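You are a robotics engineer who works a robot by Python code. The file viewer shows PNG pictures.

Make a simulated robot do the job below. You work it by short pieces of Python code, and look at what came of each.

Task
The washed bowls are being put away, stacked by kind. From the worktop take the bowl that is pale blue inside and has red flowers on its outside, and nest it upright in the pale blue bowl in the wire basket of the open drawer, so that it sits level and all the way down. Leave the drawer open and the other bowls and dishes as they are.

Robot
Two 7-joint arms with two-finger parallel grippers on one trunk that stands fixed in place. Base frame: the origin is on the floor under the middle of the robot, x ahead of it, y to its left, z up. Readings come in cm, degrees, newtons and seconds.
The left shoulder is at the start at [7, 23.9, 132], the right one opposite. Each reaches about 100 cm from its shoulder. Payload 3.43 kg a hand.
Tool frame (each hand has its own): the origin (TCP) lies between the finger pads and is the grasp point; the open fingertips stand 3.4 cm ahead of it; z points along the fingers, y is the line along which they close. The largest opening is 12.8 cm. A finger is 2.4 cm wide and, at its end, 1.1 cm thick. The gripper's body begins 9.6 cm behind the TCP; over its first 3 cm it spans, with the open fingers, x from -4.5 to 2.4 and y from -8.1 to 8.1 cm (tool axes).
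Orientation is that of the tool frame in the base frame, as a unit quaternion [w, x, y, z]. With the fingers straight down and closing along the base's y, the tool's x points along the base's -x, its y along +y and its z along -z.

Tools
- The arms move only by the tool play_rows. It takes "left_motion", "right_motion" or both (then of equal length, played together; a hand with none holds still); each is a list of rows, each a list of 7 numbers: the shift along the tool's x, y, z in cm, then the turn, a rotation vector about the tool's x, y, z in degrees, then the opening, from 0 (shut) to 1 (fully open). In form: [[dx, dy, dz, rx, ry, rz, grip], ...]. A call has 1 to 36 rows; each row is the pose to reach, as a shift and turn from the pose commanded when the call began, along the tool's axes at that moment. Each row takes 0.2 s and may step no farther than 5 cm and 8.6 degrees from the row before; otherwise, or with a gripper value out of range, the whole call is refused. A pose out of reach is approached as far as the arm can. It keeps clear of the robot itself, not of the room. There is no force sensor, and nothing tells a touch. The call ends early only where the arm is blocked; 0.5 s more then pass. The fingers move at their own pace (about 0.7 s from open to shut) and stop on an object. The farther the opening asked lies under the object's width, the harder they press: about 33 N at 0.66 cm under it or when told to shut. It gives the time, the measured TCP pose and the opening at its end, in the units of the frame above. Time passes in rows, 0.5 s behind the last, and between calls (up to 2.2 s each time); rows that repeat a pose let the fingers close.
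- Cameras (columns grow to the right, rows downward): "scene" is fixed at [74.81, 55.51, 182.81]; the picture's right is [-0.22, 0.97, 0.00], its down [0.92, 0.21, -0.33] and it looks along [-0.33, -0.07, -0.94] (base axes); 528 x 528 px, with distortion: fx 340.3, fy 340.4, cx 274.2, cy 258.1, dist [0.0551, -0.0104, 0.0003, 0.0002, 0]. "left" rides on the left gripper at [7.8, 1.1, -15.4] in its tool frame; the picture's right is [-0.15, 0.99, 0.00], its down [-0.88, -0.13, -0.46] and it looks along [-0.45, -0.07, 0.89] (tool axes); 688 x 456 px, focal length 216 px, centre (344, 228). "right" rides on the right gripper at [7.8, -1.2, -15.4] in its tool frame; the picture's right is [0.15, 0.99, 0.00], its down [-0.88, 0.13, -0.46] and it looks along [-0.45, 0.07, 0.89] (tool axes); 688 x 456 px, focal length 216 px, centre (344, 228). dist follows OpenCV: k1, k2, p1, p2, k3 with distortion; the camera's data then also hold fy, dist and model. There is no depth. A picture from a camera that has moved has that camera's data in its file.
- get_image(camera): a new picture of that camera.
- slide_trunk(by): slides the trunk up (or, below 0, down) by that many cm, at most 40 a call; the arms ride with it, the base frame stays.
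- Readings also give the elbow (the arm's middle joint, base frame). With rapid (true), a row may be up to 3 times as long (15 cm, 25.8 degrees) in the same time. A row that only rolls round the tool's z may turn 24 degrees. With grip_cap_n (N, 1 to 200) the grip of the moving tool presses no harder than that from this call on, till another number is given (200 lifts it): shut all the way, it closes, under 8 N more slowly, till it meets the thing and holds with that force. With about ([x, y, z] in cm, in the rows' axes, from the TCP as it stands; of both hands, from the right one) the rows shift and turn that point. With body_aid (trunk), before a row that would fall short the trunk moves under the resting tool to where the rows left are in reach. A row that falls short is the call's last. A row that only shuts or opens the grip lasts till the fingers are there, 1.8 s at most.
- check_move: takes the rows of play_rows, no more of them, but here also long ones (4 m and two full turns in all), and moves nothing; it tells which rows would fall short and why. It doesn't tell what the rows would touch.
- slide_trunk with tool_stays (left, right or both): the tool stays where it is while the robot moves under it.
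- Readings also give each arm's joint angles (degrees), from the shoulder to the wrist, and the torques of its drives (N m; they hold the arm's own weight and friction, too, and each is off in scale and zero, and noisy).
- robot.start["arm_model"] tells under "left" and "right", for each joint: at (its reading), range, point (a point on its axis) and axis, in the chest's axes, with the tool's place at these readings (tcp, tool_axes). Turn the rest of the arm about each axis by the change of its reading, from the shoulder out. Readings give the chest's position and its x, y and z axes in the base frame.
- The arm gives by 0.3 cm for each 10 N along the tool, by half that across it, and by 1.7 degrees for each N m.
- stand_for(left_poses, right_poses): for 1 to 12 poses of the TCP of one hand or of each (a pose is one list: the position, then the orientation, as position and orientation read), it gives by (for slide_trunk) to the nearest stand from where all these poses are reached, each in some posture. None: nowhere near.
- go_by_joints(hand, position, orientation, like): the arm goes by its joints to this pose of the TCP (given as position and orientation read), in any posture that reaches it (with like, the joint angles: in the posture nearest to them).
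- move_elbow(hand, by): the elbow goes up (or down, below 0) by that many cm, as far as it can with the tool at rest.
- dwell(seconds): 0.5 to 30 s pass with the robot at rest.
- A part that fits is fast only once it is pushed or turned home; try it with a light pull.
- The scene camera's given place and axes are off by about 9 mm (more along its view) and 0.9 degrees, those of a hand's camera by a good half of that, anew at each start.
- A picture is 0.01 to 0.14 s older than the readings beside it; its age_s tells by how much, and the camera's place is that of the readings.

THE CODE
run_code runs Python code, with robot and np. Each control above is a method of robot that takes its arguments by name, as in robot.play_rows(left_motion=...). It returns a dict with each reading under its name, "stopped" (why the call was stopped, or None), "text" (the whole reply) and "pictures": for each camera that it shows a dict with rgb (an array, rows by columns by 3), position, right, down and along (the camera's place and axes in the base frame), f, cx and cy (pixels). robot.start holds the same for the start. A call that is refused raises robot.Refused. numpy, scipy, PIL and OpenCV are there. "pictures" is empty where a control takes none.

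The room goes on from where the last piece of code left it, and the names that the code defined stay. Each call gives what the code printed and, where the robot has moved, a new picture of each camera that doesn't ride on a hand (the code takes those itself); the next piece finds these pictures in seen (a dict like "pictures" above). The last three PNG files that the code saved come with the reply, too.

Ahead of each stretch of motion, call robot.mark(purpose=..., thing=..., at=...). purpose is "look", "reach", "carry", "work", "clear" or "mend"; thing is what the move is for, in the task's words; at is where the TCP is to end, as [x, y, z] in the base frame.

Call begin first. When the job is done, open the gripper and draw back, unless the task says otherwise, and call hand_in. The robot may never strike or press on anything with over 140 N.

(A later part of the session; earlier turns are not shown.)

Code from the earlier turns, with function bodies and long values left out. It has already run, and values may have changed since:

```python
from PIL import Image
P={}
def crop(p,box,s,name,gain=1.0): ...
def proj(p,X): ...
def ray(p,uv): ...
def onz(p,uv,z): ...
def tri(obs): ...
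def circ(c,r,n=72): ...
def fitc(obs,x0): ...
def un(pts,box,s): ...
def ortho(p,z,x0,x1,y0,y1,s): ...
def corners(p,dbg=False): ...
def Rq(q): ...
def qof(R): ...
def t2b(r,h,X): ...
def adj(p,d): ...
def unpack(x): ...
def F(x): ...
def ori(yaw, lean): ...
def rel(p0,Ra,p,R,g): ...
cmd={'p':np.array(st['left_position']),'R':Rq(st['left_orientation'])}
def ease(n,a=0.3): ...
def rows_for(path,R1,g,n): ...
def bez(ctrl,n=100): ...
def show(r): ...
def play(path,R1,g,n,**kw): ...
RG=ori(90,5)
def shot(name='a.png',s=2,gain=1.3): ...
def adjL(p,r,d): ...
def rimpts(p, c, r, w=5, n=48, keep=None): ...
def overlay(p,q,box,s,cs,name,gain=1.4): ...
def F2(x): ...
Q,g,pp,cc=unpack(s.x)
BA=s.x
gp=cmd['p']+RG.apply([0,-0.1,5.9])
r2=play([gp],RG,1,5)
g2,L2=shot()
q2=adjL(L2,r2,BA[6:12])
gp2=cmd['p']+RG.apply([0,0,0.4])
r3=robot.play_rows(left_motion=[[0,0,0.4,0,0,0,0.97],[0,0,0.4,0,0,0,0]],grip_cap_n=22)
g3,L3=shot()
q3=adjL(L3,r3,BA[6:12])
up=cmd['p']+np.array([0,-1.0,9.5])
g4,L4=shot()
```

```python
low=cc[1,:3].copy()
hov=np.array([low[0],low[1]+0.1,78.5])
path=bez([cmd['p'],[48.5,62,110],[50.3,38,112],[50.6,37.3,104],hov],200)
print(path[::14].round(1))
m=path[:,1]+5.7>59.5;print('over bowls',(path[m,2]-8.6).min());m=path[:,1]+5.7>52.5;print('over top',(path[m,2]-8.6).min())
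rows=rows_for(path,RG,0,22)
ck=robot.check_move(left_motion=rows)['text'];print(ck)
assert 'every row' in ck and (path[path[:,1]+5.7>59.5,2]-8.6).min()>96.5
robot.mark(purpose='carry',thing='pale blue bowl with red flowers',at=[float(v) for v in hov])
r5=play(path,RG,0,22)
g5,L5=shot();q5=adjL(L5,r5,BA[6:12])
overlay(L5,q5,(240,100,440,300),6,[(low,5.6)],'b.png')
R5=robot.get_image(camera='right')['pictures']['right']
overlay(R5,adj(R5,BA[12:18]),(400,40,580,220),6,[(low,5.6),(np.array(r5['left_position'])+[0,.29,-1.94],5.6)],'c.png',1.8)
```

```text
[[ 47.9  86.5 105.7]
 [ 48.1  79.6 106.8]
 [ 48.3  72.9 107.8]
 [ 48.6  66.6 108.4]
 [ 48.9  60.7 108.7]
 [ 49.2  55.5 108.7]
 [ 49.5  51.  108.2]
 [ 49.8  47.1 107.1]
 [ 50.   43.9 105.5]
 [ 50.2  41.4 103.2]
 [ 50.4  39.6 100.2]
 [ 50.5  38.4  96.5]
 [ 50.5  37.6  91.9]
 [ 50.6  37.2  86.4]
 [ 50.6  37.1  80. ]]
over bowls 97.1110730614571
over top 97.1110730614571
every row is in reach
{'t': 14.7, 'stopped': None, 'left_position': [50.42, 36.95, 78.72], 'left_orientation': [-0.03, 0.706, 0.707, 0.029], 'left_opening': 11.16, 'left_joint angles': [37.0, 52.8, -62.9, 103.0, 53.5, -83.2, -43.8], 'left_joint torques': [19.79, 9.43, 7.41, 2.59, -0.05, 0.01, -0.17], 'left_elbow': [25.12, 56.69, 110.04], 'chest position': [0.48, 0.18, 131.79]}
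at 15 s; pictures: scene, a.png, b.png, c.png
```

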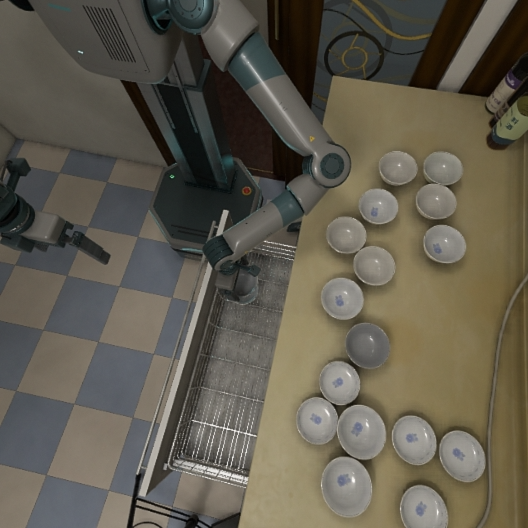

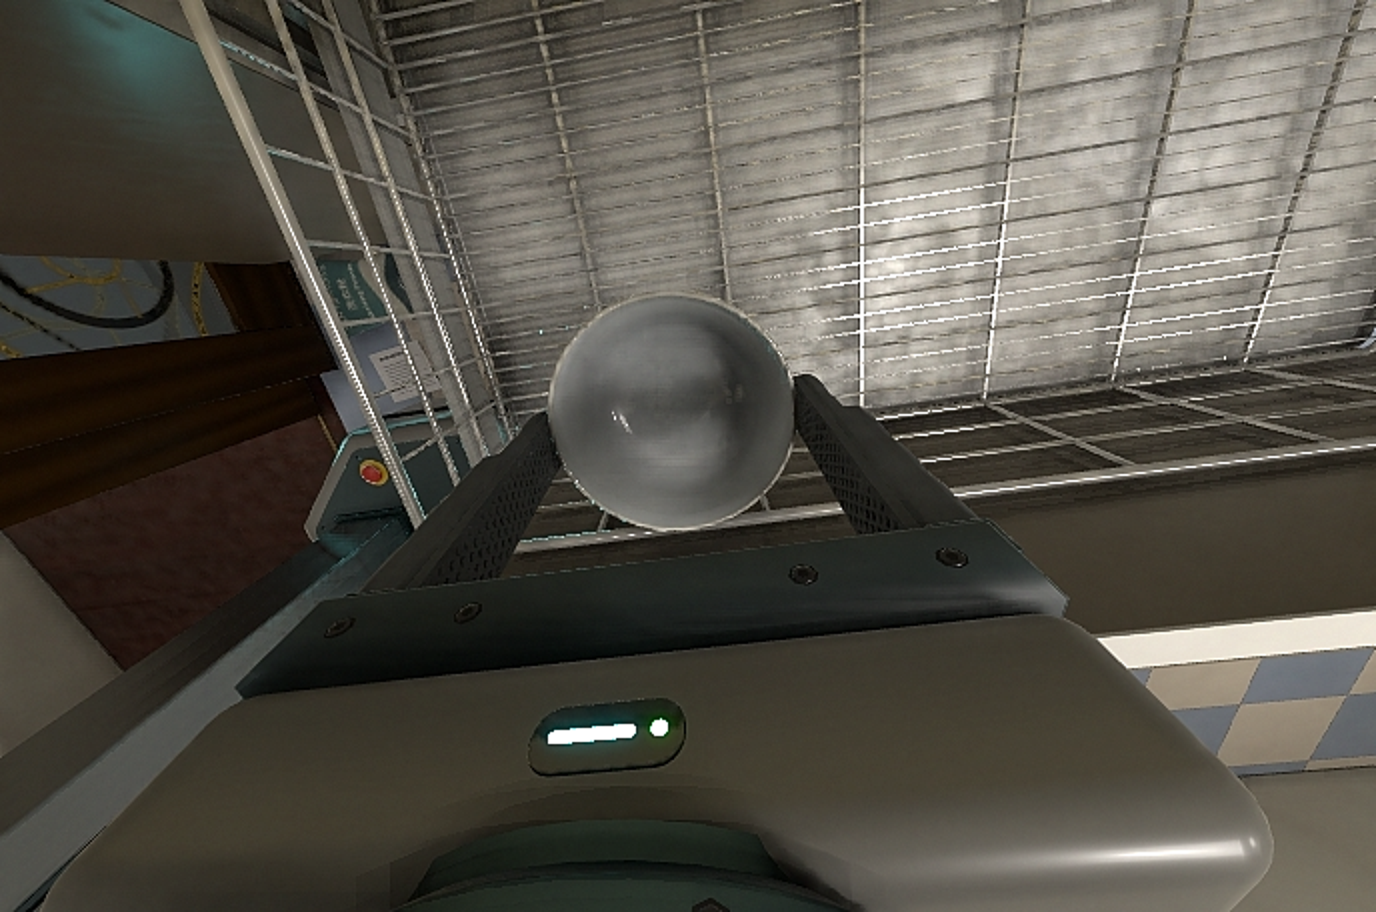

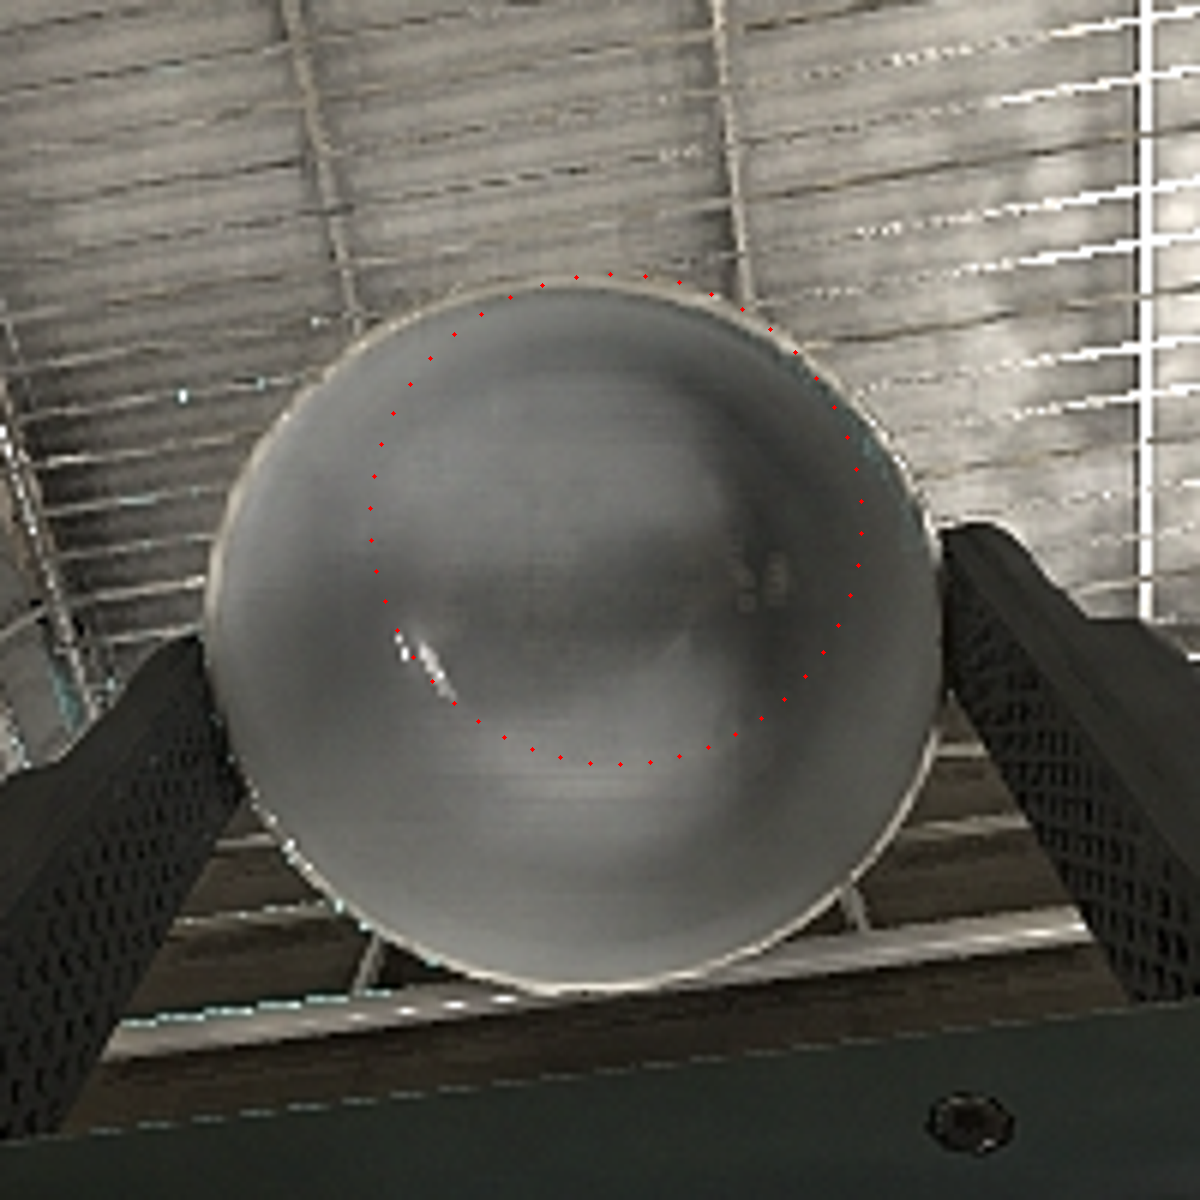

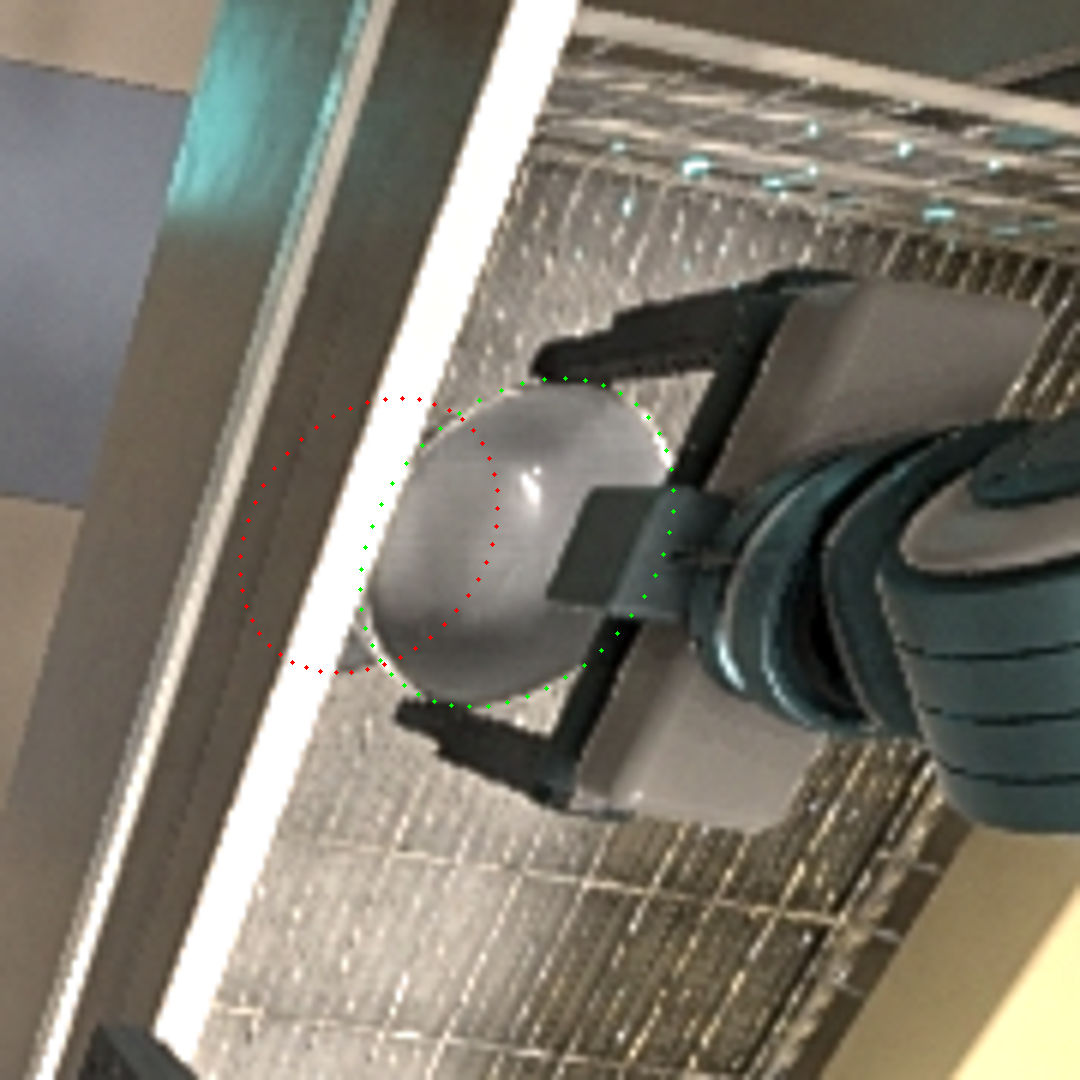

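```python
S5=robot.get_image(camera='scene')['pictures']['scene']
held=np.array(r5['left_position'])+[0,.29,-1.94]
overlay(S5,adj(S5,BA[:6]),(195,230,295,330),10,[(low,5.6),(held,5.6)],'a.png',1.6)
ims=[ortho(q,60,28,75,25,60,14) for q in (adj(P['left'],BA[6:12]),q5)]
Image.fromarray(np.clip(np.concatenate(ims,1)*1.3,0,255).astype(np.uint8)).save('b.png')
# drawer front top edge from left camera now
for uv in [(1100/2,638/2),(1370/2,612/2)]:
    print('inner top edge',[onz(q5,uv,z)[0].round(2) for z in (83,83.4,84)])
print('held',held,'low',low)
```

```text
inner top edge [array([65.22, 28.74, 83.  ]), array([64.8, 29.2, 83.4]), array([64.16, 29.9 , 84.  ])]
inner top edge [array([74.39, 28.7 , 83.  ]), array([73.67, 29.17, 83.4 ]), array([72.59, 29.86, 84.  ])]
held [50.42 37.24 76.78] low [50.60792028 36.99892706 65.99888874]
at 15 s; pictures: a.png, b.png
```

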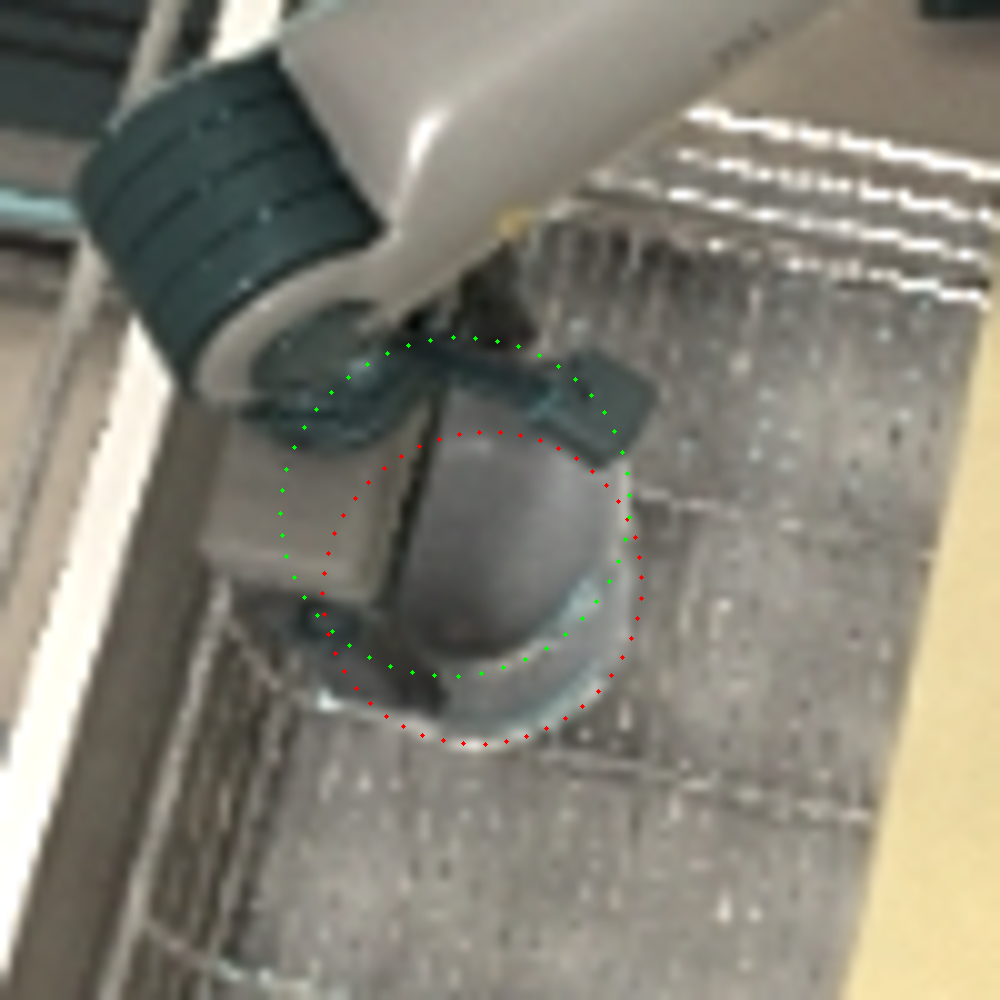

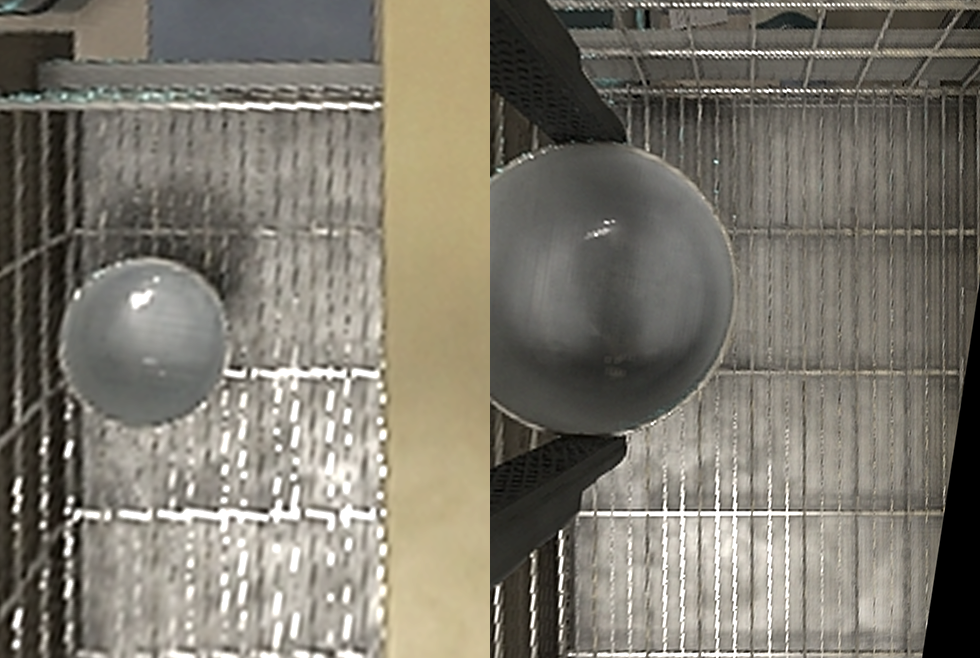

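```python
t6=np.array([50.78,36.85,70.3])
robot.mark(purpose='carry',thing='pale blue bowl with red flowers',at=[float(v) for v in t6])
r6=play([t6],RG,0,8)
g6,L6=shot();q6=adjL(L6,r6,BA[6:12])
held=np.array(r6['left_position'])+[0,.29,-1.94]
overlay(L6,q6,(240,120,440,300),6,[(low,5.6),(held,5.6)],'b.png')
S6=robot.get_image(camera='scene')['pictures']['scene']
overlay(S6,adj(S6,BA[:6]),(205,245,285,325),12,[(low,5.6),(held,5.6)],'c.png',1.6)
```

```text
{'t': 16.8, 'stopped': None, 'left_position': [50.77, 36.93, 70.49], 'left_orientation': [-0.03, 0.707, 0.706, 0.029], 'left_opening': 11.16, 'left_joint angles': [33.2, 47.7, -64.9, 91.7, 49.0, -75.0, -47.2], 'left_joint torques': [20.31, 8.7, 7.2, 2.98, -0.06, 0.09, -0.06], 'left_elbow': [25.48, 53.86, 106.76], 'chest position': [0.48, 0.17, 131.79]}
at 17 s; pictures: scene, a.png, b.png, c.png
```

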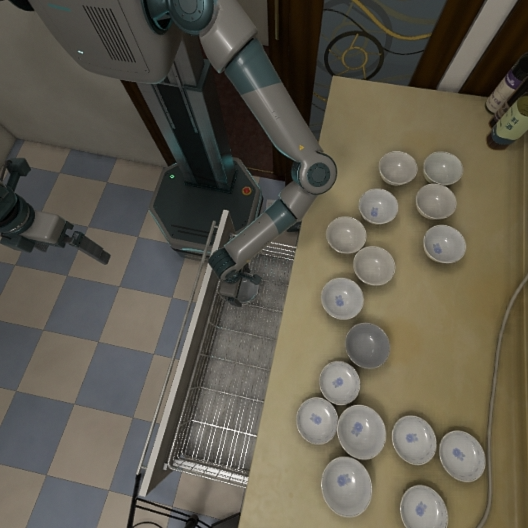

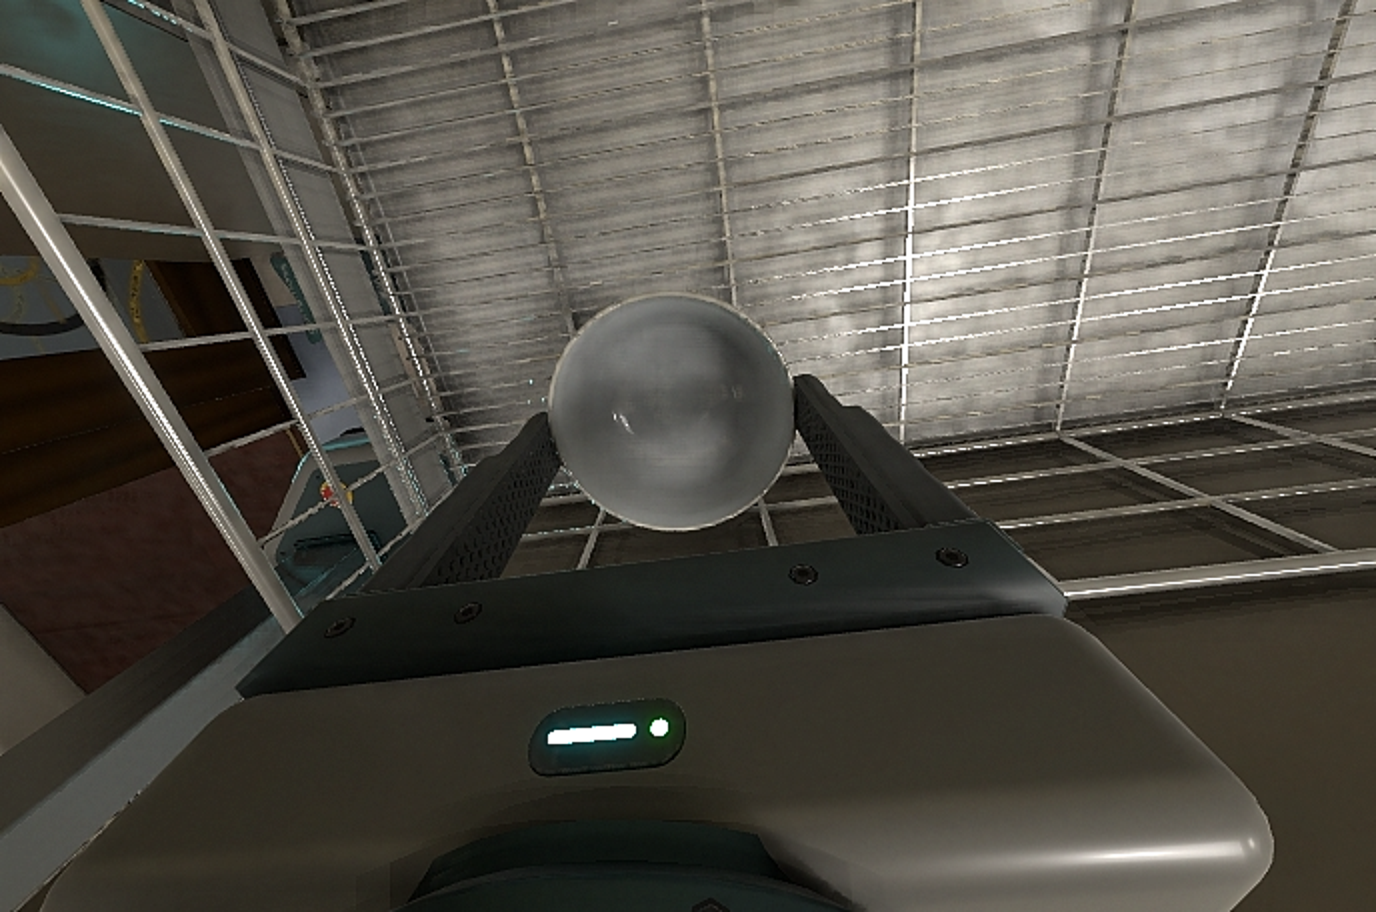

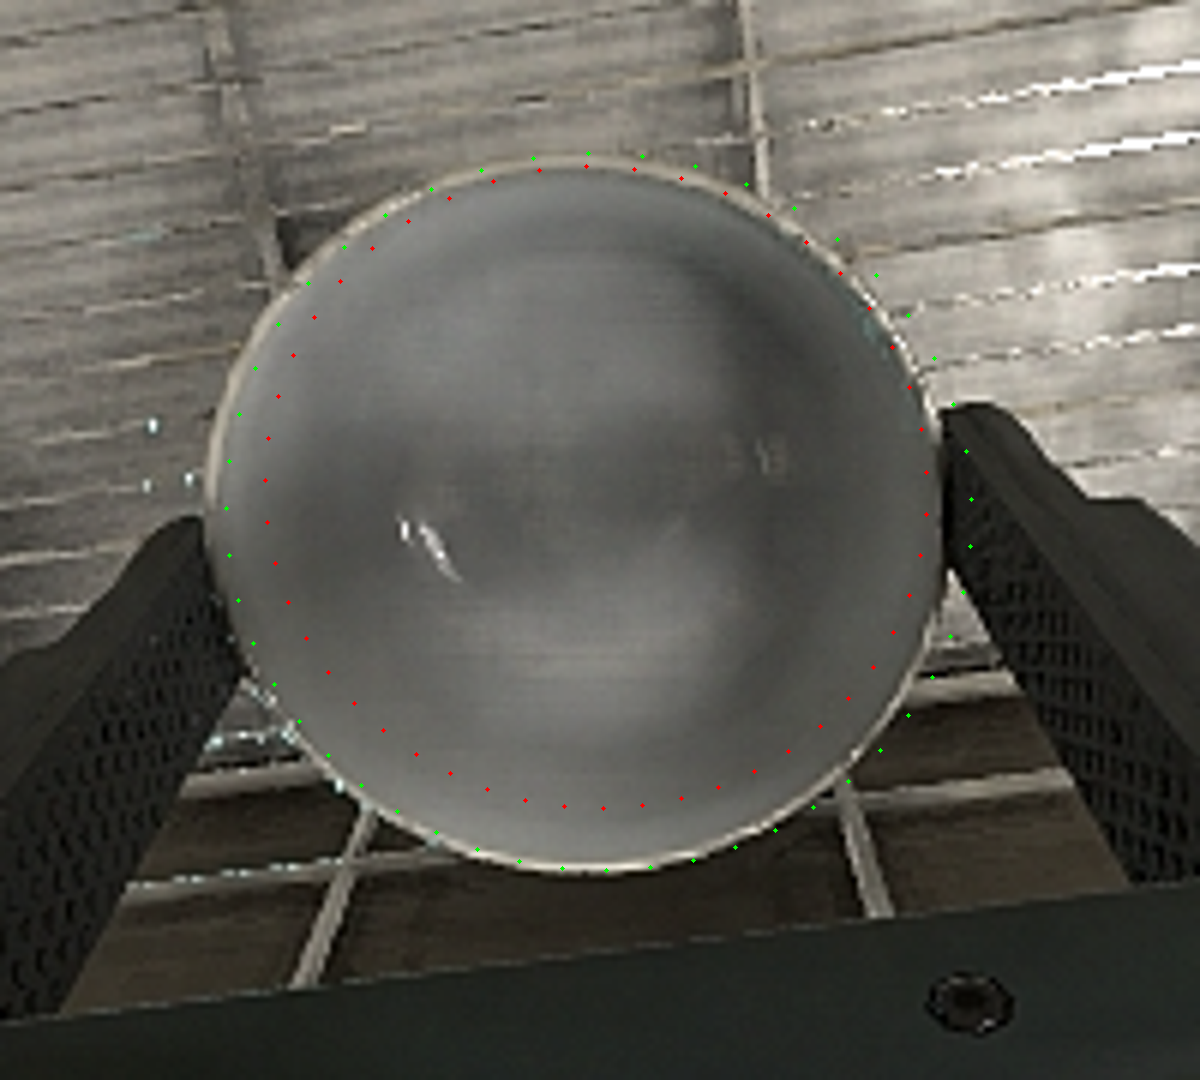

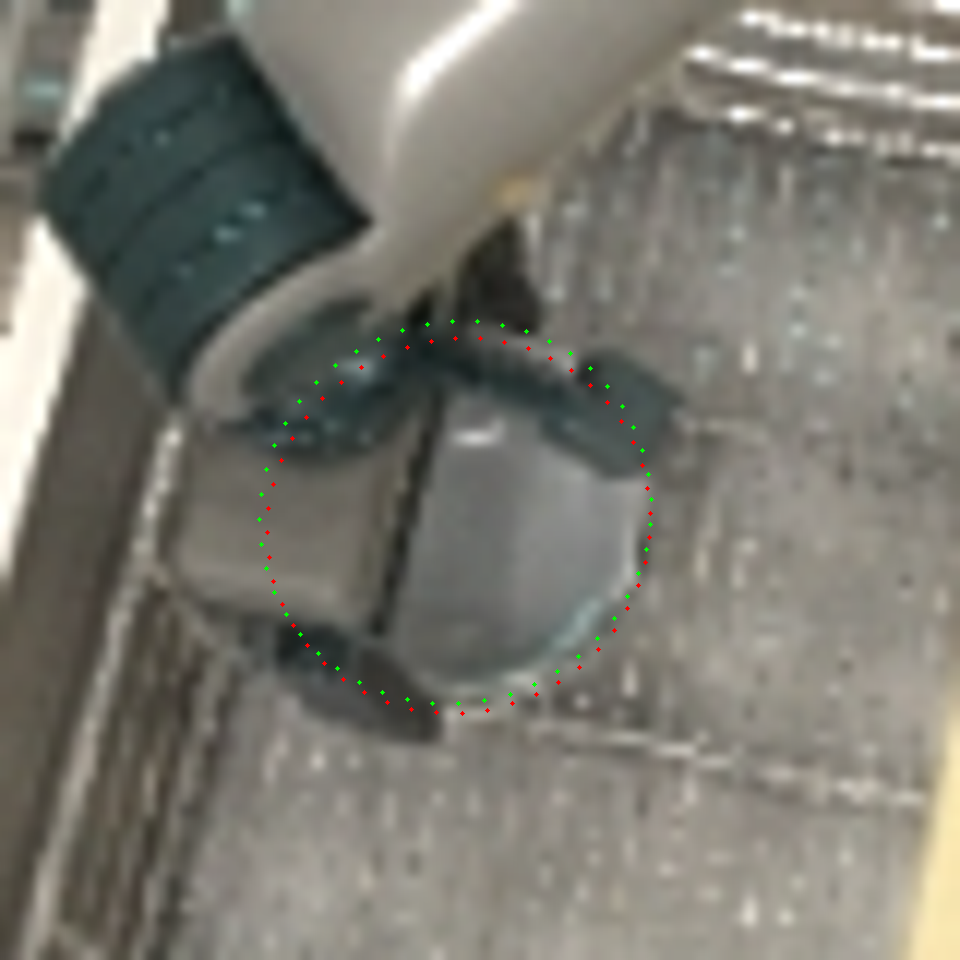

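```python
t7=cmd['p']+[0,-0.05,-1.05]
robot.mark(purpose='carry',thing='pale blue bowl with red flowers',at=[float(v) for v in t7])
r7=play([t7],RG,0,4)
g7,L7=shot();q7=adjL(L7,r7,BA[6:12])
held=np.array(r7['left_position'])+[0,.29,-1.94]
overlay(L7,q7,(240,120,440,300),6,[(low,5.6),(held,5.6)],'b.png')
S7=robot.get_image(camera='scene')['pictures']['scene']
overlay(S7,adj(S7,BA[:6]),(205,245,285,325),12,[(low,5.6),(held,5.6)],'c.png',1.6)
print(t7)
```

```text
{'t': 17.9, 'stopped': None, 'left_position': [50.69, 36.77, 69.26], 'left_orientation': [-0.03, 0.706, 0.707, 0.029], 'left_opening': 11.16, 'left_joint angles': [32.8, 46.9, -65.1, 90.0, 48.6, -73.9, -47.7], 'left_joint torques': [19.57, 8.48, 7.5, 2.27, -0.01, -0.11, -0.12], 'left_elbow': [25.23, 53.49, 106.24], 'chest position': [0.47, 0.16, 131.79]}
[50.78 36.8  69.25]
at 18 s; pictures: scene, a.png, b.png, c.png
```

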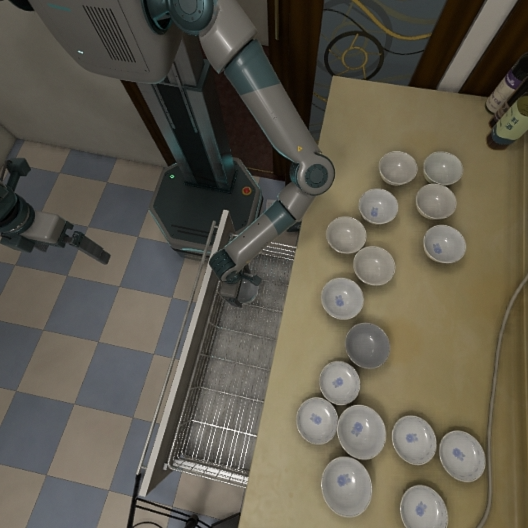

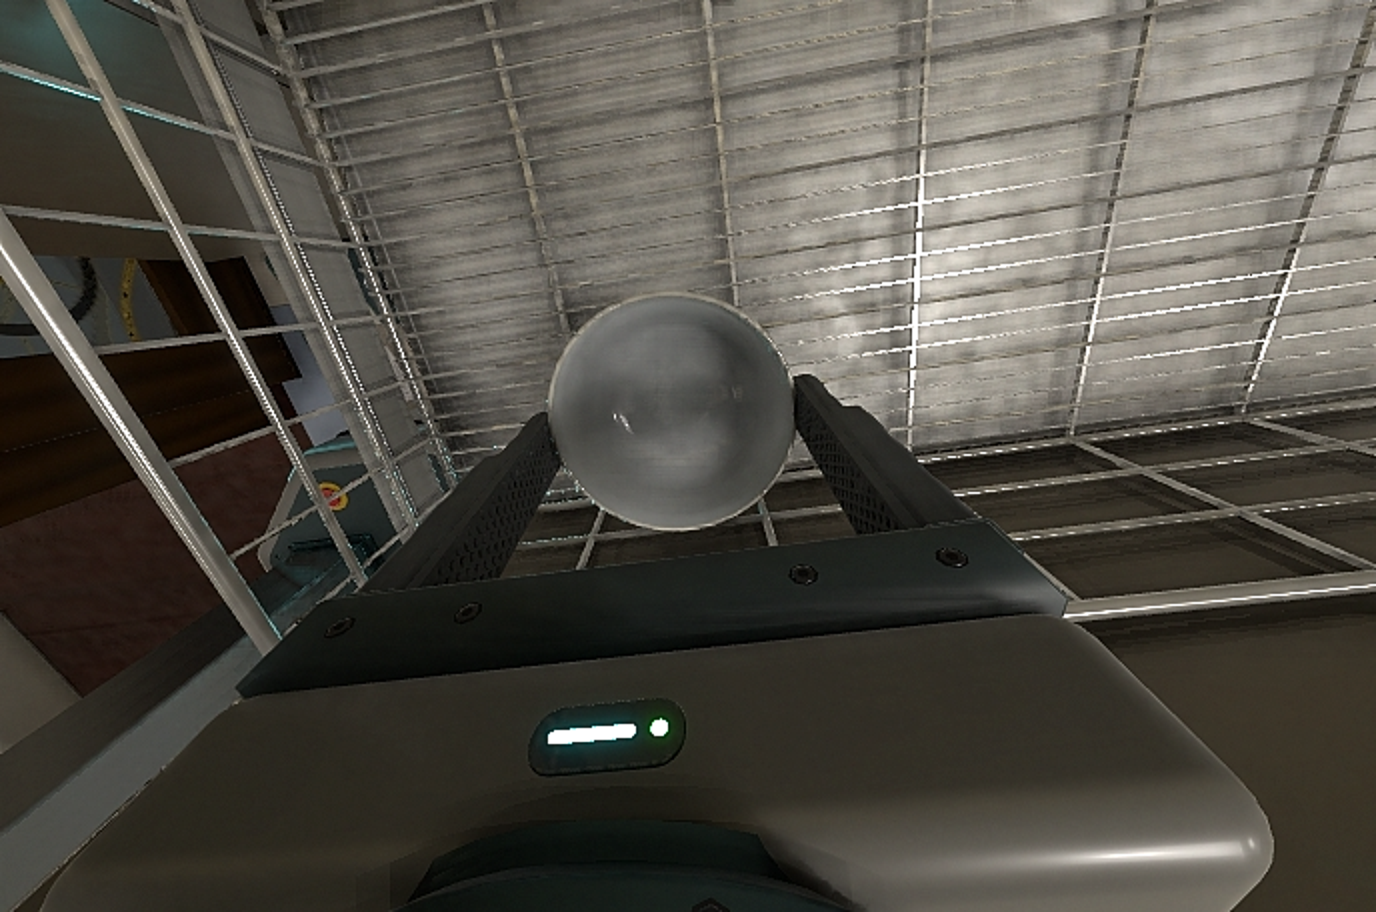

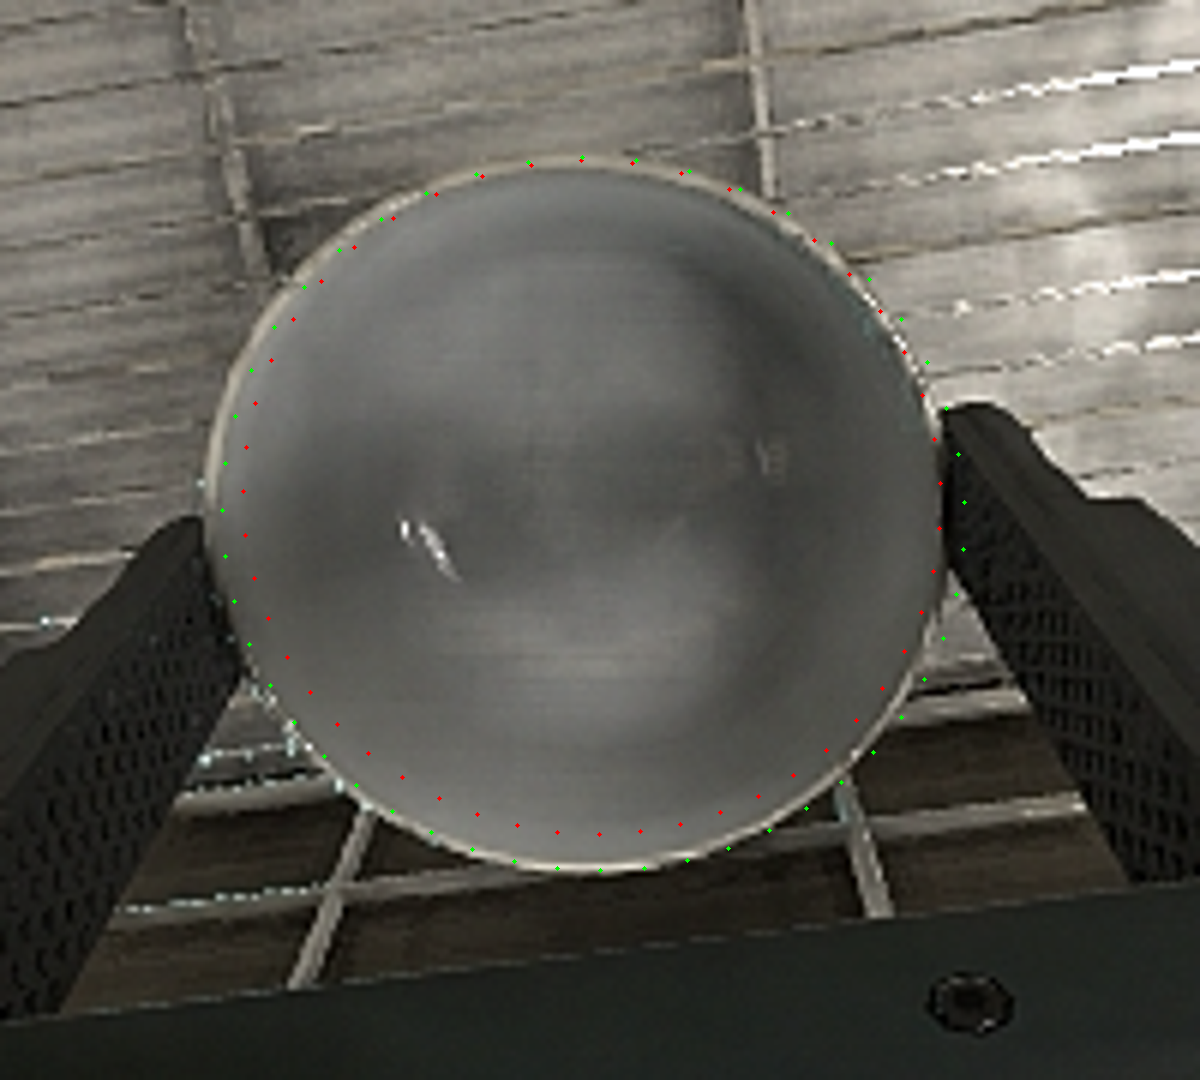

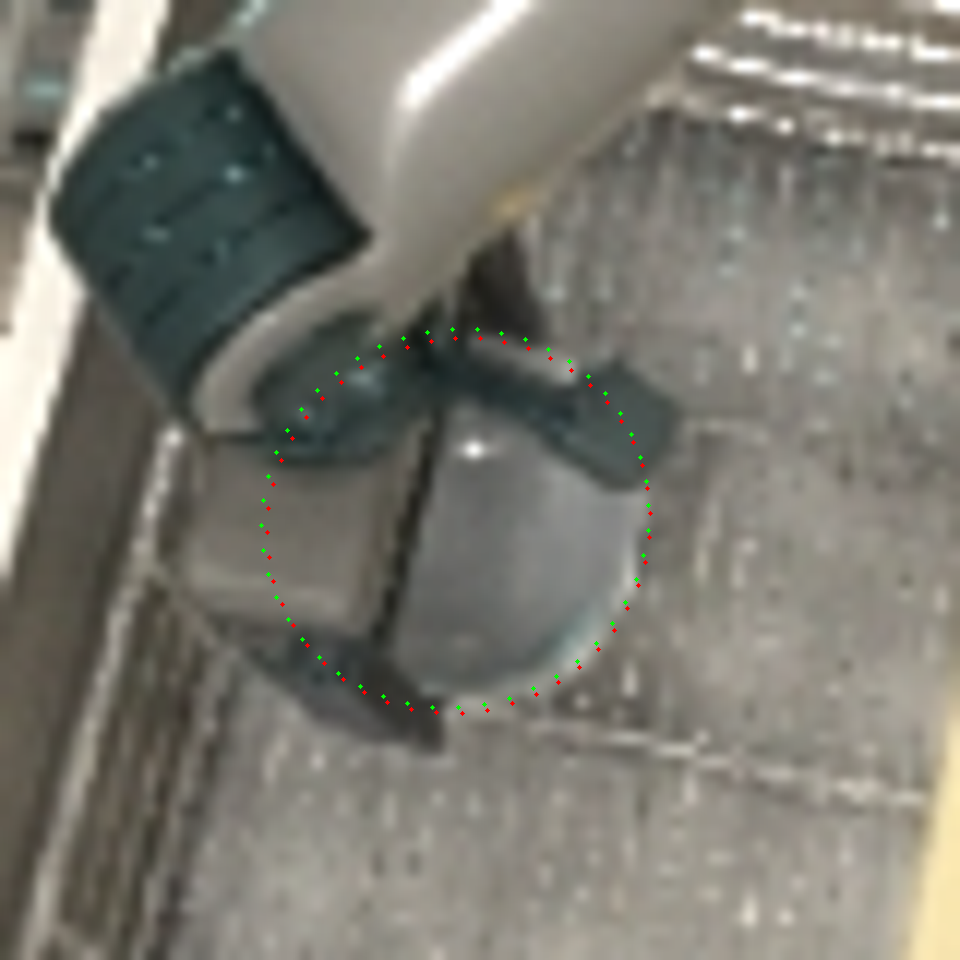

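```python
t8=cmd['p']+[0,0,-0.5]
robot.mark(purpose='carry',thing='pale blue bowl with red flowers',at=[float(v) for v in t8])
r8=play([t8],RG,0,2)
g8,L8=shot();q8=adjL(L8,r8,BA[6:12])
held=np.array(r8['left_position'])+[0,.29,-1.94]
overlay(L8,q8,(240,120,440,300),6,[(low,5.6),(held,5.6)],'b.png')
print(t8)
```

```text
{'t': 18.5, 'stopped': None, 'left_position': [50.7, 36.75, 69.24], 'left_orientation': [-0.031, 0.706, 0.707, 0.03], 'left_opening': 11.16, 'left_joint angles': [32.9, 46.6, -65.2, 89.6, 48.6, -74.0, -47.8], 'left_joint torques': [17.58, 6.17, 5.13, 1.38, 0.02, 0.56, -0.08], 'left_elbow': [25.45, 53.2, 105.96], 'chest position': [0.35, 0.17, 131.87]}
[50.78 36.8  68.75]
at 18 s; pictures: scene, a.png, b.png
```

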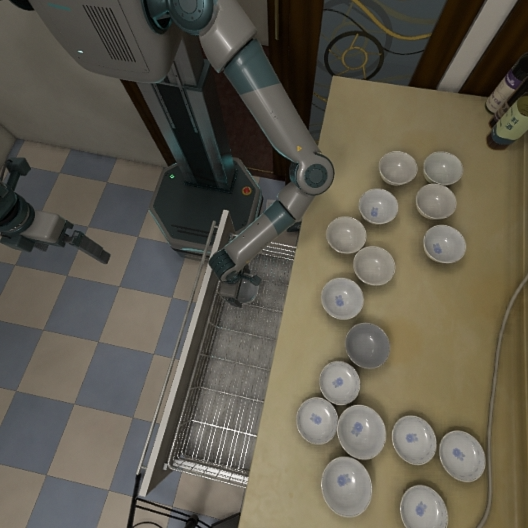

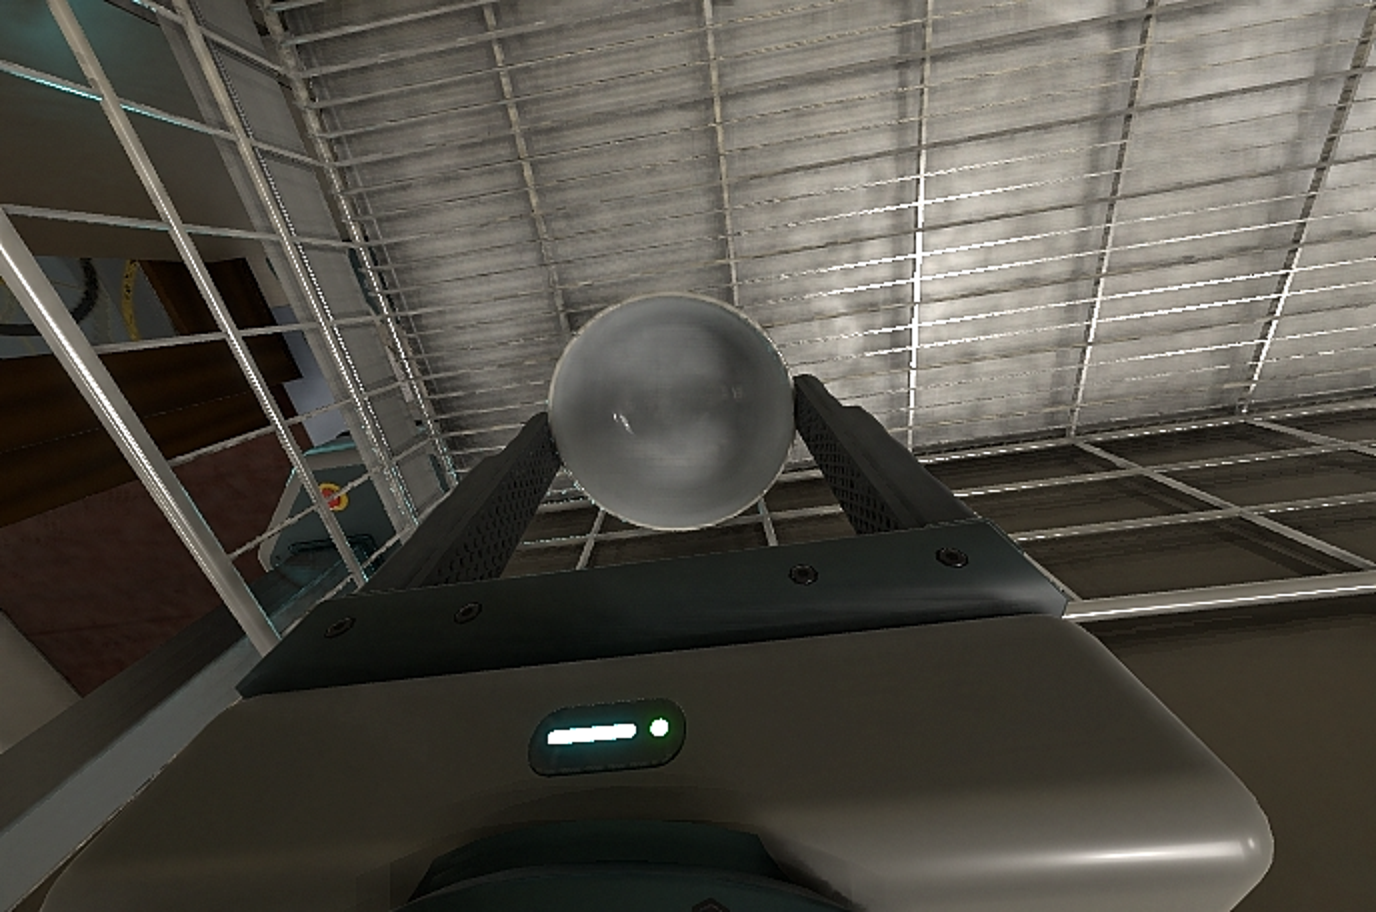

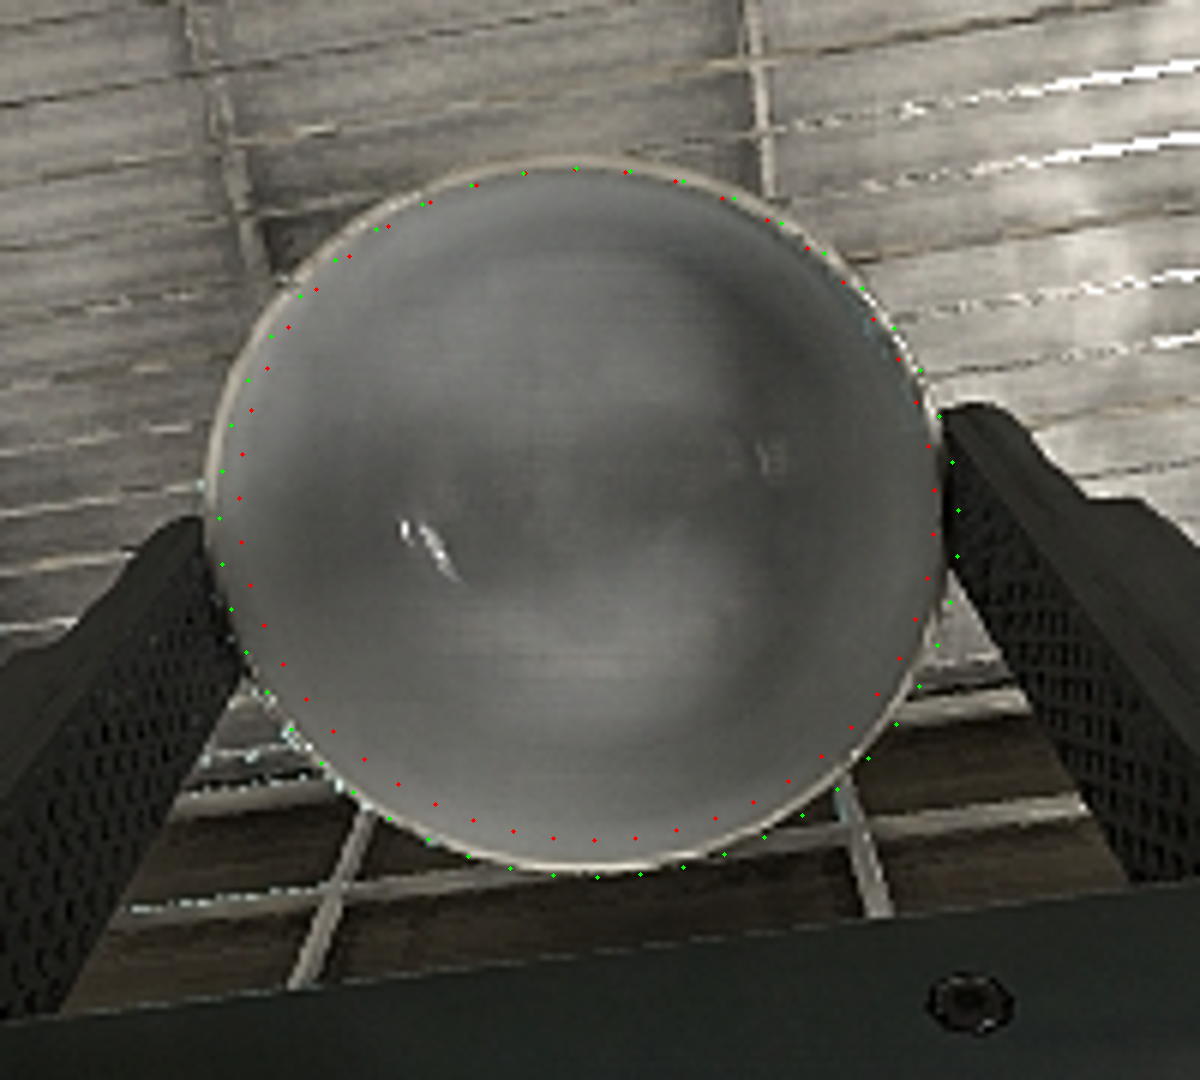

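```python
t9=cmd['p']+[0,0,0.45]
robot.mark(purpose='clear',thing='pale blue bowl with red flowers',at=[float(v) for v in t9])
d=[float(v) for v in RG.inv().apply([0,0,0.45])]
r9=robot.play_rows(left_motion=[d+[0,0,0,0],d+[0,0,0,1]]);cmd['p']=t9;show(r9)
g9,L9=shot();q9=adjL(L9,r9,BA[6:12])
overlay(L9,q9,(240,120,440,300),6,[(low,5.6),(held,5.6)],'b.png')
```

```text
{'t': 19.5, 'stopped': None, 'left_position': [50.65, 36.76, 69.32], 'left_orientation': [-0.029, 0.706, 0.707, 0.032], 'left_opening': 12.77, 'left_joint angles': [32.7, 46.8, -65.2, 90.1, 48.0, -73.8, -47.3], 'left_joint torques': [19.27, 8.17, 6.72, 2.74, -0.01, 0.09, -0.07], 'left_elbow': [25.16, 53.46, 106.02], 'chest position': [0.55, 0.22, 131.77]}
at 20 s; pictures: scene, a.png, b.png
```

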